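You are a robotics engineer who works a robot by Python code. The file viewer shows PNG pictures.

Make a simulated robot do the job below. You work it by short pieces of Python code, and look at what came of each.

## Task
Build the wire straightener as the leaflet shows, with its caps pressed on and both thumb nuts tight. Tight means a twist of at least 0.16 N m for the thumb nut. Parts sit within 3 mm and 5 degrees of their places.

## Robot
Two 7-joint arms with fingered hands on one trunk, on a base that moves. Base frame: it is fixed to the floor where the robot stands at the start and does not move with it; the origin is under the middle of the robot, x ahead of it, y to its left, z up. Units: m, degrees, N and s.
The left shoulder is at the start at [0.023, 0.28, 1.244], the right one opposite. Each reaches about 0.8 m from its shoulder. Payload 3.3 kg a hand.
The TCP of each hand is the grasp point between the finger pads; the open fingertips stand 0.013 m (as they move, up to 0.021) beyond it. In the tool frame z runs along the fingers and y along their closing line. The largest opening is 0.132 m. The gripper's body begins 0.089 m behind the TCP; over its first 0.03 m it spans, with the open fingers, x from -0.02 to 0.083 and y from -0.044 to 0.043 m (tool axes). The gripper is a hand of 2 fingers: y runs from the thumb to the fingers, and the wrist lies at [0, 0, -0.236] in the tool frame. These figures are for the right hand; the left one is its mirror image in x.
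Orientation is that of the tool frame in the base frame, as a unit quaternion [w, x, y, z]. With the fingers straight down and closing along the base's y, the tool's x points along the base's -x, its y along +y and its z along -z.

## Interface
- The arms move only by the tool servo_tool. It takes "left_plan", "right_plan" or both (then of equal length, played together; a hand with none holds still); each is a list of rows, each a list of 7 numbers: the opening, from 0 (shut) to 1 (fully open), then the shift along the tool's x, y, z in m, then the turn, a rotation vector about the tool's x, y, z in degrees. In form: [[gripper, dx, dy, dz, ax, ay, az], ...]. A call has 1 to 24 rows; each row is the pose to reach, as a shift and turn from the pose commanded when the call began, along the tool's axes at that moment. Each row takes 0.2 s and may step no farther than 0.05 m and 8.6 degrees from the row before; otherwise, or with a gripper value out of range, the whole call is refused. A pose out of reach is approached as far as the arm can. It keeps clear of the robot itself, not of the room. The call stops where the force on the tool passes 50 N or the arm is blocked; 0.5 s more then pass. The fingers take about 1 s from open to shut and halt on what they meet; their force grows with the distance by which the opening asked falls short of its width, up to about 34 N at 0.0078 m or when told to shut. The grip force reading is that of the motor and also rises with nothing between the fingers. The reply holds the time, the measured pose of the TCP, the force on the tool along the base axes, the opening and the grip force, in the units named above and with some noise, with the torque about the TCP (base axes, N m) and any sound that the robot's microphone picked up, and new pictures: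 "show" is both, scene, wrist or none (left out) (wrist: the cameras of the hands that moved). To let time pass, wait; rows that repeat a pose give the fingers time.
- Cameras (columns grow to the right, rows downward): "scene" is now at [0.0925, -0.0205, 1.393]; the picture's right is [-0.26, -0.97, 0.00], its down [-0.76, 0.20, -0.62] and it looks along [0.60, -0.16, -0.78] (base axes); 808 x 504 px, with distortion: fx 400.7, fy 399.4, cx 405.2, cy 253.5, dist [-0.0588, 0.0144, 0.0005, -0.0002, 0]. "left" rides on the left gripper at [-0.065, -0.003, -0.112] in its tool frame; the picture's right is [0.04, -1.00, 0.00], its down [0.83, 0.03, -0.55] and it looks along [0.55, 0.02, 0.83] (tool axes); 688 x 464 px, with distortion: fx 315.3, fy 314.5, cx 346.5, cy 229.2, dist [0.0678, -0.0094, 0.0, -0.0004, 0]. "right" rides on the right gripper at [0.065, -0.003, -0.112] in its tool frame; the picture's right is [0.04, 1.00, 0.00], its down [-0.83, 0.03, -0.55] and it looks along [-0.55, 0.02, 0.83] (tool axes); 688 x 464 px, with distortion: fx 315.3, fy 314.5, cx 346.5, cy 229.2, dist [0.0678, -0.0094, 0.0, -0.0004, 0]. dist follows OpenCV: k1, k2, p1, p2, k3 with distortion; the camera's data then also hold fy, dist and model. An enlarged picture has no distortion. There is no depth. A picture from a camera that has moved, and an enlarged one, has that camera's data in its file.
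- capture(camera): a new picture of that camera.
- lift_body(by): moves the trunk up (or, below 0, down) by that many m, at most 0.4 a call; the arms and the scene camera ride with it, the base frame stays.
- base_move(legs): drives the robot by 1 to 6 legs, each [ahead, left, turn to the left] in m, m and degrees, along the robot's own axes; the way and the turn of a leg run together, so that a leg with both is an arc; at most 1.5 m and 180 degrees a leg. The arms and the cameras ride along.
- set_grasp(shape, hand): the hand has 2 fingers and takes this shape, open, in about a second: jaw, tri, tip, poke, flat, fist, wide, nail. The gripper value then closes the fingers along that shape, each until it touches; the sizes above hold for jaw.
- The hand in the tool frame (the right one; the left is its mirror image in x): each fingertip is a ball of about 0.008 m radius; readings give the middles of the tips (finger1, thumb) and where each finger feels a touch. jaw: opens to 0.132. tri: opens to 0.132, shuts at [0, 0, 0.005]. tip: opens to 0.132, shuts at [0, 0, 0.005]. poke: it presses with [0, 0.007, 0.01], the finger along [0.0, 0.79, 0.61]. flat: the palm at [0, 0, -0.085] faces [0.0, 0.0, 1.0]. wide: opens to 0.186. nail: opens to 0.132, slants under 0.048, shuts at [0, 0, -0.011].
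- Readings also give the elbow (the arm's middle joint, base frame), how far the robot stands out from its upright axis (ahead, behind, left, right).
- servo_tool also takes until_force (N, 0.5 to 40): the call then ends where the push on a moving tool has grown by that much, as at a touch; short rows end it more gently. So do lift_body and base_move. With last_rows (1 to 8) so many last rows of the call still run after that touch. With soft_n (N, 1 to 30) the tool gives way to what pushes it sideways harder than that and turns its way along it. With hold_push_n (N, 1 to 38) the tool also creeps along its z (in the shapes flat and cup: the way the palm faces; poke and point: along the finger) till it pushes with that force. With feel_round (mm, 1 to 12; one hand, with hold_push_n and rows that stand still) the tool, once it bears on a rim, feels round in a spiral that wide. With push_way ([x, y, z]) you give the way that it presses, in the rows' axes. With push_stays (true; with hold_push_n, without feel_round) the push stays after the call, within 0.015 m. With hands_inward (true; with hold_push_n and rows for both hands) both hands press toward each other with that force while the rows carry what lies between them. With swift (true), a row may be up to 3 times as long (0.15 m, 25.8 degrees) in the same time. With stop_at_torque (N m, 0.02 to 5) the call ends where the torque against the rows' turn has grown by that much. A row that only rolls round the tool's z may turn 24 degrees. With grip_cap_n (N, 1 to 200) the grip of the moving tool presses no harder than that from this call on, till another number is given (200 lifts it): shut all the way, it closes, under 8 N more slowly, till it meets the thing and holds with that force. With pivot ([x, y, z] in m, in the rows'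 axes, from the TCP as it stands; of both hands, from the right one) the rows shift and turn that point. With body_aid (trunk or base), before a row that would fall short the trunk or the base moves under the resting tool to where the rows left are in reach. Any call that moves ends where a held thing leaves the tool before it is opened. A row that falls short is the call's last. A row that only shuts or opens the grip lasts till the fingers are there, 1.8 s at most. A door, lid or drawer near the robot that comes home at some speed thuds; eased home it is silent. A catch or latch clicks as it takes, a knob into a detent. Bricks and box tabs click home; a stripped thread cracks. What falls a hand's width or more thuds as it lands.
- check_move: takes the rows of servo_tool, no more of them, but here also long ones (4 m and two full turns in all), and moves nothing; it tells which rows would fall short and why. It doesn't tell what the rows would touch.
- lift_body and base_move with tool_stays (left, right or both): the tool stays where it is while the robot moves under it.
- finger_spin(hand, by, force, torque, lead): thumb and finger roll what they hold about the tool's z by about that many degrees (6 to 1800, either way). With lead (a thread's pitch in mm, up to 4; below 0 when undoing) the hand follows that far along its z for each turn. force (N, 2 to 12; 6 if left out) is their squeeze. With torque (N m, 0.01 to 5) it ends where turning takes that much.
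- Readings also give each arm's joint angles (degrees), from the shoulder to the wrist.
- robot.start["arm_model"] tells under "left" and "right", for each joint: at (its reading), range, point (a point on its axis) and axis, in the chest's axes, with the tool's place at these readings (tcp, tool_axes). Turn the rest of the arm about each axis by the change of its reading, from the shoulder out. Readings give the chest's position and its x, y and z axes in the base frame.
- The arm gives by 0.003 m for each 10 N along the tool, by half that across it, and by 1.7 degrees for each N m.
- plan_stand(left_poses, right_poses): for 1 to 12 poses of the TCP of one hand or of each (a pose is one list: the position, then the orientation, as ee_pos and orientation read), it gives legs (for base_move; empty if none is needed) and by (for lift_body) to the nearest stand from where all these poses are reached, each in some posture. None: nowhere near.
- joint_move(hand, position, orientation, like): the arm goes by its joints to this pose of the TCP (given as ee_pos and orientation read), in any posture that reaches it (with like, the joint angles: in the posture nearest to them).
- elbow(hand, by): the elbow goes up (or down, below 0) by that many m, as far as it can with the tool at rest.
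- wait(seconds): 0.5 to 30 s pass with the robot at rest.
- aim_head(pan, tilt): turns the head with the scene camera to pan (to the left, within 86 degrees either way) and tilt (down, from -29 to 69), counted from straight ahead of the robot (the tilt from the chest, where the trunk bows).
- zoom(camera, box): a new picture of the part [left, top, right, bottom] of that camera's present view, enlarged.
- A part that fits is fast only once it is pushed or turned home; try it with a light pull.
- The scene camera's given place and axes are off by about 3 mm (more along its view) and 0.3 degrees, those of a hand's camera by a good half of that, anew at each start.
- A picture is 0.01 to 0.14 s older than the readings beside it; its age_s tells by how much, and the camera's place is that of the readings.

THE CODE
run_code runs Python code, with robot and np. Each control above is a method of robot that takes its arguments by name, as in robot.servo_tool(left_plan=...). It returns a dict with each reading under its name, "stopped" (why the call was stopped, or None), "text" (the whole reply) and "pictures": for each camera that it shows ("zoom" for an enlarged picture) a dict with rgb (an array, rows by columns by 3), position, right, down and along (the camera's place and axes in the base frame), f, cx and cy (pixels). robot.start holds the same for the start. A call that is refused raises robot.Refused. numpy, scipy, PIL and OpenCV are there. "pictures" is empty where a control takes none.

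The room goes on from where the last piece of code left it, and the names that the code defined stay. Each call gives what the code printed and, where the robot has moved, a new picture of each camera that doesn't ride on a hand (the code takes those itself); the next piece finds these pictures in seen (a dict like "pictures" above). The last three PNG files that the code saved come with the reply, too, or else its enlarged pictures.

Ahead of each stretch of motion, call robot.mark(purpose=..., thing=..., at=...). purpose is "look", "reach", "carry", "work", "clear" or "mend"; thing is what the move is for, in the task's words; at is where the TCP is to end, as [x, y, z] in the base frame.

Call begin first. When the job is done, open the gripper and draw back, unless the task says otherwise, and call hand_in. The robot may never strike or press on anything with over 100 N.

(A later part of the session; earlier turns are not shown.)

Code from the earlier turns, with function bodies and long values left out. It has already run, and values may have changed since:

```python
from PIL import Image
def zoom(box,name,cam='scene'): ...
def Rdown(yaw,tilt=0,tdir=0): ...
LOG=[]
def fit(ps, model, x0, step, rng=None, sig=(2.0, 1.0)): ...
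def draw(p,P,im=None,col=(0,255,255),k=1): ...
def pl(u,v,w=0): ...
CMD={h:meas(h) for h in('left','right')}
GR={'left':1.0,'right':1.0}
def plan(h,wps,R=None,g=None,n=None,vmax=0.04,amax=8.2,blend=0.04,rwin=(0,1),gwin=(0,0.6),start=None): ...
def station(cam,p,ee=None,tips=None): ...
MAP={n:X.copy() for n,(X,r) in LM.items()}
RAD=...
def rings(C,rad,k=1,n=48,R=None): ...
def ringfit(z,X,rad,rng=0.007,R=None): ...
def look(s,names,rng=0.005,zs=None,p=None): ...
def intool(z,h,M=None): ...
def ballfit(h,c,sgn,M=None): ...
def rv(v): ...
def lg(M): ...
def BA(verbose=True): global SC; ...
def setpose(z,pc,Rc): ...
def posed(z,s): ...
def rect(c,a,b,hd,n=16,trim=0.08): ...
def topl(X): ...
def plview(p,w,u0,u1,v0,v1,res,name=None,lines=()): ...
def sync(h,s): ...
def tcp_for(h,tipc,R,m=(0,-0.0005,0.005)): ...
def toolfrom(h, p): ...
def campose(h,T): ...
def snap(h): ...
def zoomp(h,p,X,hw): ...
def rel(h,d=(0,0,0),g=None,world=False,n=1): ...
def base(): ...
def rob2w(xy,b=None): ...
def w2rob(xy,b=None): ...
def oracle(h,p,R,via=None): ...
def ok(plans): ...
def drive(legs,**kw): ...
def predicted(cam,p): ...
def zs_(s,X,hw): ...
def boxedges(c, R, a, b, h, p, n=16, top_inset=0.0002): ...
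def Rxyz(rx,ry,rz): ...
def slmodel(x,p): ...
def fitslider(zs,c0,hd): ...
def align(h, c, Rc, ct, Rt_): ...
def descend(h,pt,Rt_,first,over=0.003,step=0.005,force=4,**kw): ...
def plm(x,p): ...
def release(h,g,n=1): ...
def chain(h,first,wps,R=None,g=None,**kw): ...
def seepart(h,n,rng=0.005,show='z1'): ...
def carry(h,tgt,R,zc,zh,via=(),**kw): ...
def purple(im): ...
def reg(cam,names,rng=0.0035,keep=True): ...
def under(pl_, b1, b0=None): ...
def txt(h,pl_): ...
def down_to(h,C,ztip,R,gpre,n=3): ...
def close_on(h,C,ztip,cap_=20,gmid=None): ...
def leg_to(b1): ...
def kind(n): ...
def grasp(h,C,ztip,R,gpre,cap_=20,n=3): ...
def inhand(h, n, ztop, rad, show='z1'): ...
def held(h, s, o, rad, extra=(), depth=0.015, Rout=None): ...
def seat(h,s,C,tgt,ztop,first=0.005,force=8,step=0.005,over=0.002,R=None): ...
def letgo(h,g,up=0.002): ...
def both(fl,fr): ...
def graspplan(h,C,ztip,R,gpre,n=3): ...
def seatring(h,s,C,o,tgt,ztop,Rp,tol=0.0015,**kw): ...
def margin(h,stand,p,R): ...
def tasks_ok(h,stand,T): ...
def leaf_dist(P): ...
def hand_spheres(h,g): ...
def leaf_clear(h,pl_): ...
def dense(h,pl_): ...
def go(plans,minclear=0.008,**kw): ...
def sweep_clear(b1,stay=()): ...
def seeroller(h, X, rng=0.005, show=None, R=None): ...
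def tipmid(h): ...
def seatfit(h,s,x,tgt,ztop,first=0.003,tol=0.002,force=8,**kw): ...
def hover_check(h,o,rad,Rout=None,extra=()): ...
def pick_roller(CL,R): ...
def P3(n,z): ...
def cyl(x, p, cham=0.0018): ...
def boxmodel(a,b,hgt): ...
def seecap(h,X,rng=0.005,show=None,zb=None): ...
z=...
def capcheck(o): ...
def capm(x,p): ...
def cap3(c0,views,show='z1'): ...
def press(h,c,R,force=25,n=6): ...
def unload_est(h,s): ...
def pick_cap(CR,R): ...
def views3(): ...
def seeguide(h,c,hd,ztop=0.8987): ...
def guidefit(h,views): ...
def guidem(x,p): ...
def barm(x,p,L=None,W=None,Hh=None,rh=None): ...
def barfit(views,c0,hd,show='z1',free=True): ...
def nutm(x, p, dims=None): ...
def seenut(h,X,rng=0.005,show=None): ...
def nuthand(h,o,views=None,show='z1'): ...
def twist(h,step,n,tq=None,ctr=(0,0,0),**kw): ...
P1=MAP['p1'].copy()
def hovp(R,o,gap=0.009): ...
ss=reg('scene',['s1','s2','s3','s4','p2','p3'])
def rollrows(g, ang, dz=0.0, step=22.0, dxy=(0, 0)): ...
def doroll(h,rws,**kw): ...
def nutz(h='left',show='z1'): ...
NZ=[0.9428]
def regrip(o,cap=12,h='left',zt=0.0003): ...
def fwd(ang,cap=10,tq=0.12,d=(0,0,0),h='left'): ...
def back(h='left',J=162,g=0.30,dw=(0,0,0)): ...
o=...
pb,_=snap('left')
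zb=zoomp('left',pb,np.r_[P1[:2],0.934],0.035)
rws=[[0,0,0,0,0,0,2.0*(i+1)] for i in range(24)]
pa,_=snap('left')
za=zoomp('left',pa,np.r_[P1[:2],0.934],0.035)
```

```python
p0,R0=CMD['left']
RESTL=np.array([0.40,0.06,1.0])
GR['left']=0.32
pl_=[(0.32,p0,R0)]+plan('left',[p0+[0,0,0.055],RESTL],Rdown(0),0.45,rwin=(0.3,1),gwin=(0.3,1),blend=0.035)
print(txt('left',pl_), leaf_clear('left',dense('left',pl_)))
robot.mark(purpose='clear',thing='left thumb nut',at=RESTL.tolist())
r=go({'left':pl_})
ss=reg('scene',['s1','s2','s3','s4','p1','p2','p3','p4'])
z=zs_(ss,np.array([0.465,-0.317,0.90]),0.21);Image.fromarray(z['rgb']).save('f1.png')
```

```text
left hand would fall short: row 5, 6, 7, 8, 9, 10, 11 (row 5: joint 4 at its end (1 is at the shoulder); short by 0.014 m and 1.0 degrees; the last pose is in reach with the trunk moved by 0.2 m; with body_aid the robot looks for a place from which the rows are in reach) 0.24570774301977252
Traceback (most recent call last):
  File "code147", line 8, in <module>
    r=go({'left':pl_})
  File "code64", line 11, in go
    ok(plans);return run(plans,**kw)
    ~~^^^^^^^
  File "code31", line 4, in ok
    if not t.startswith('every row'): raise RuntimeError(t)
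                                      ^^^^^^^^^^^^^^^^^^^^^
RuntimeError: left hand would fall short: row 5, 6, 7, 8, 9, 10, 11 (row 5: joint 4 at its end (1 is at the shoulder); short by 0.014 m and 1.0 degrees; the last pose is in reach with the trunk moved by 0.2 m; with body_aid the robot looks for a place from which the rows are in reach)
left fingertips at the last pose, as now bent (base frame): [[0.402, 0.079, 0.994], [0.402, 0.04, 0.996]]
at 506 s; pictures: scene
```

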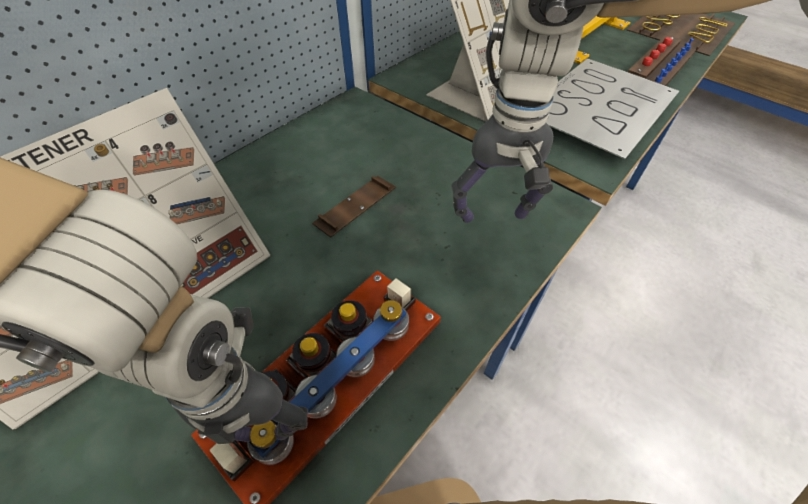

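```python
p0,R0=CMD['left'];GR['left']=0.32
best=None
for via,E in [((0.52,-0.14,0.985),(0.62,0.09,0.975)),((0.53,-0.14,0.985),(0.64,0.12,0.97))]:
    pl_=[(0.32,p0,R0)]+plan('left',[p0+[0,0,0.045],via,E],Rdown(-10),0.45,rwin=(0.3,1),gwin=(0.3,1),blend=0.035)
    t=txt('left',pl_);c=leaf_clear('left',dense('left',pl_));print(t,c)
    if best is None and t.startswith('every row') and c>0.04: best=(pl_,E)
if best:
    robot.mark(purpose='clear',thing='left thumb nut',at=list(best[1]))
    r=go({'left':best[0]})
    ss=reg('scene',['s1','s2','s3','s4','p1','p2','p3','p4'])
    z=zs_(ss,np.array([0.465,-0.317,0.90]),0.21);Image.fromarray(z['rgb']).save('f1.png')
```

```text
every row is in reach 0.08047901847400278
left hand would fall short: row 15 (row 15: joint 3, 5 at its end (1 is at the shoulder); short by 0.009 m and 2.0 degrees; another posture of the arm reaches the last pose; with body_aid the robot looks for a place from which the rows are in reach) 0.07186737811102473
t=510.1 stopped=None
 left p=[0.623  0.0905 0.9743] yaw=-10.4 z=[-0.001 -0.008] F=[0.0, 0.2, -0.4] T=[0.01, -0.01, -0.02] open=0.0596 grip=0.0 q=[136.4, 81.3, -137.3, 125.8, -84.4, 4.0, -117.0]
 | left joints allow a turn about the tool's z of: [50.0, -280.0]
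scene reg d [0.7 0.1 0.1] [ 0.03 -0.02  0.  ] ['s2', 's3', 's4', 'p1', 'p2', 'p4'] max res 0.09 tool
at 510 s; pictures: scene, f1.png
```

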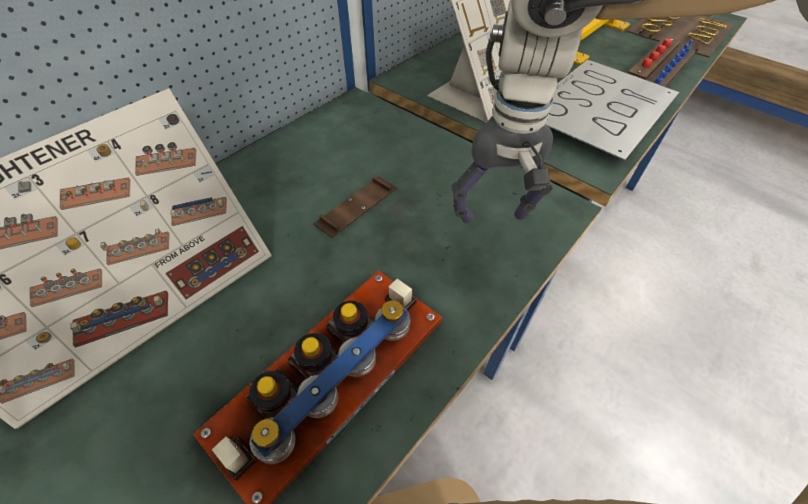

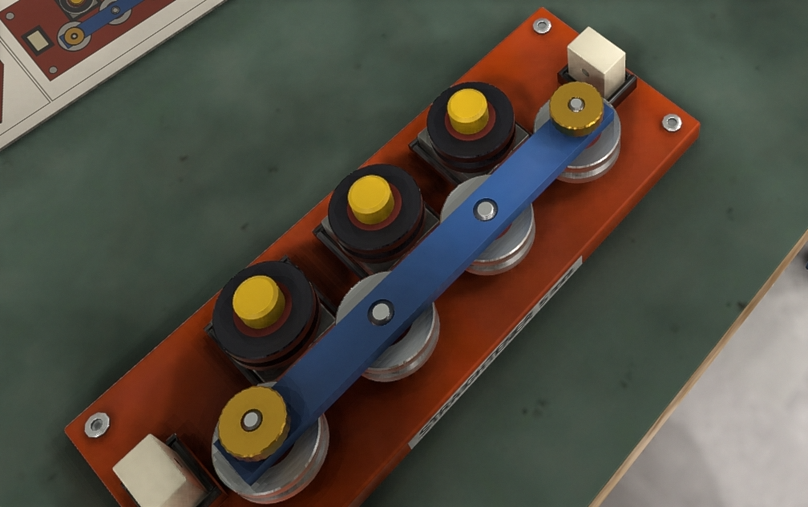

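```python
for n in('p1','p4'):
    c=np.r_[MAP[n][:2],0.938];z=zs_(ss,c-[0,0,.004],0.035)
    x,sc=fit(z,lambda x,p:nutm([c[0],c[1],x[0],0,0],p),[0.938],[3e-4],sig=(4.,2.,1.));print(n,'nut top',x,sc)
ims=[]
for v in(0.153,-0.153):
    c=pl(0.025,v,0);c[2]=0.9167;z=zs_(ss,c-[0,0,0.018],0.05)
    x,sc=fit(z,lambda x,p:boxedges([x[0],x[1],0.9167],Rxyz(0,0,x[2]),.0298,.0198,0.04,p,top_inset=0),[c[0],c[1],2.78],[3e-4,3e-4,1],sig=(4.,2.,1.))
    print('guide',v,'off mm',((x[:2]-c[:2])*1000).round(1),'yaw off',round(x[2]-2.78,1),sc)
    ims.append(draw(z,boxedges([x[0],x[1],0.9167],Rxyz(0,0,x[2]),.0298,.0198,0.04,z,top_inset=0)[0]))
Image.fromarray(np.hstack(ims)).save('f1.png')
zoom([0,180,290,430],'f2')
zoom([140,215,280,310],'f3')
```

```text
p1 nut top [0.9385] 0.24654016840951615
p4 nut top [0.9384] 0.24502838189259762
guide 0.153 off mm [0.2 0.2] yaw off -0.2 0.24364249301453222
guide -0.153 off mm [0.2 0.1] yaw off 0.2 0.20466917056077719
at 510 s; pictures: f1.png, f2.png, f3.png
```

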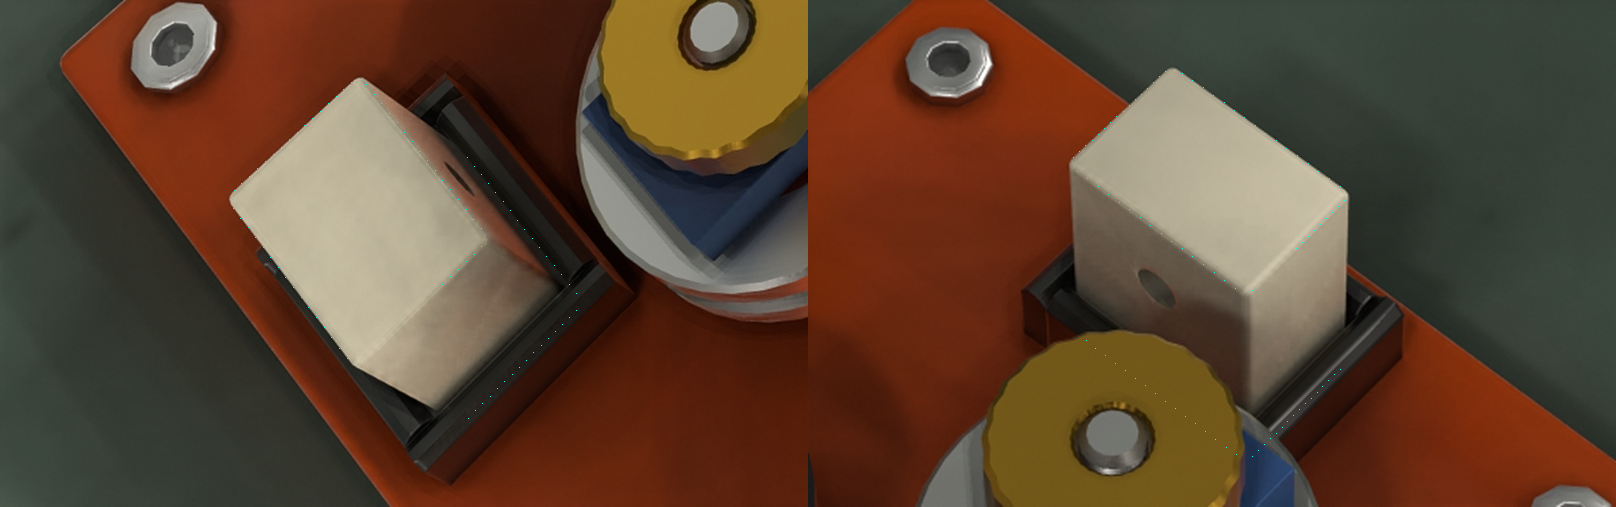

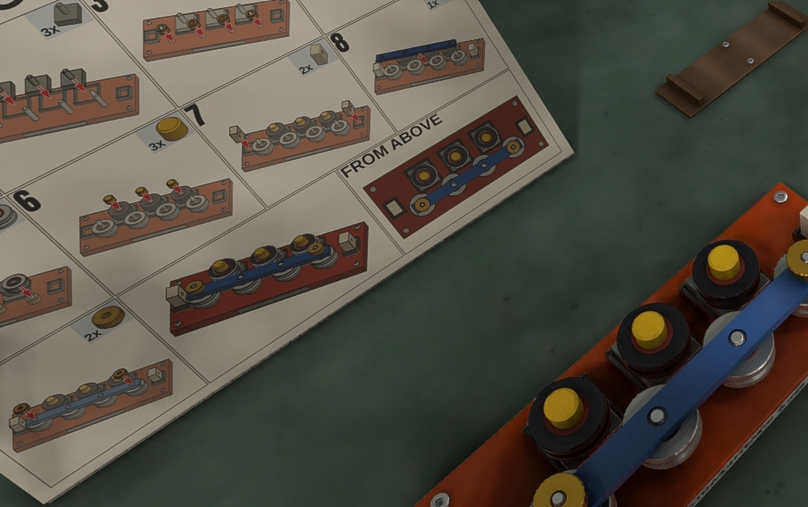

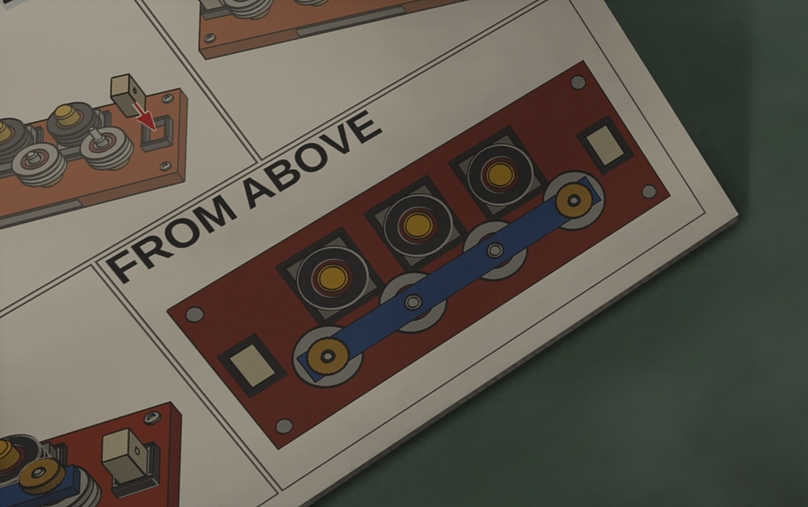

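```python
import re
for l in LOG:
    for s in l.get('text','').split('\n'):
        if 'heard' in s: print(l.get('clock'),s)
ims=[]
for n in('k1','k2','k3'):
    z=zs_(ss,MAP[n]-[0,0,0.008],0.035);ims.append(z['rgb'][:,150:658])
    try:
        C,kk,sc=ringfit(z,MAP[n],RAD[kind(n)],0.002);print(n,((C-MAP[n])*1000).round(1),round(kk,3),round(sc,2))
    except Exception as e: print(n,e)
Image.fromarray(np.hstack(ims)).save('f1.png')
```

```text
224.5 heard: snap
233.6 heard: snap
244.0 heard: snap
k1 [-2.5 -1.7  0. ] 0.998 0.07
k2 [-1.9  1.1  0. ] 1.007 0.07
k3 [-1.7 -0.3  0. ] 0.972 0.07
at 510 s; pictures: f1.png
```

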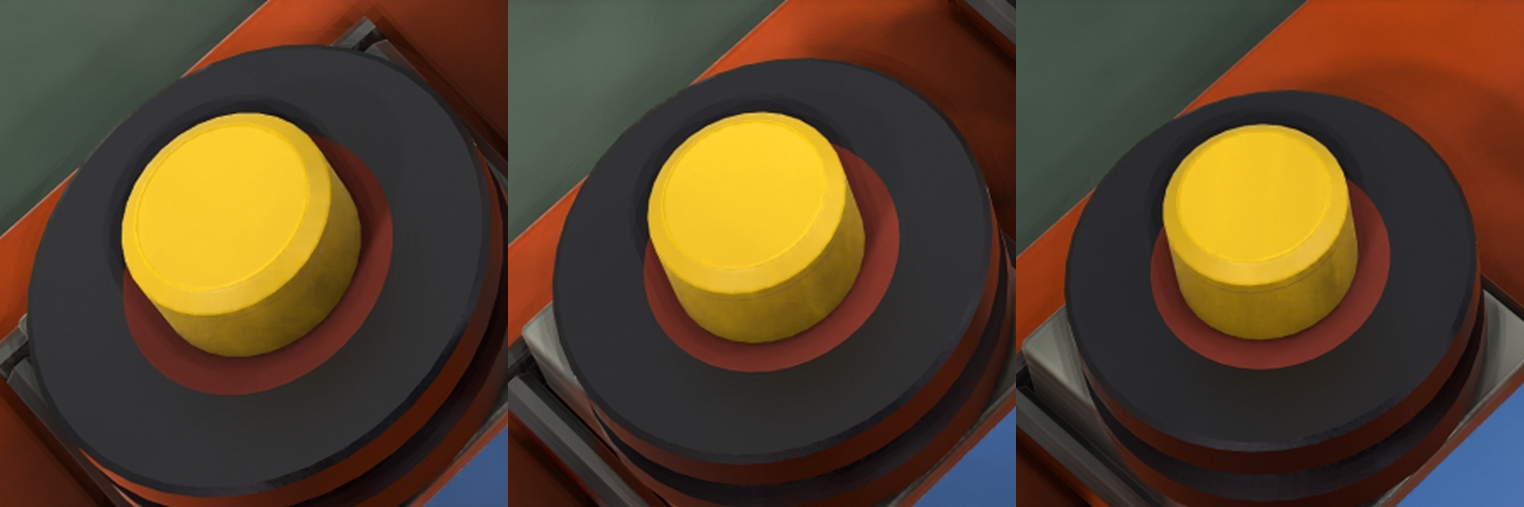

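Request:
hand_in()

```text
Handed in.
```

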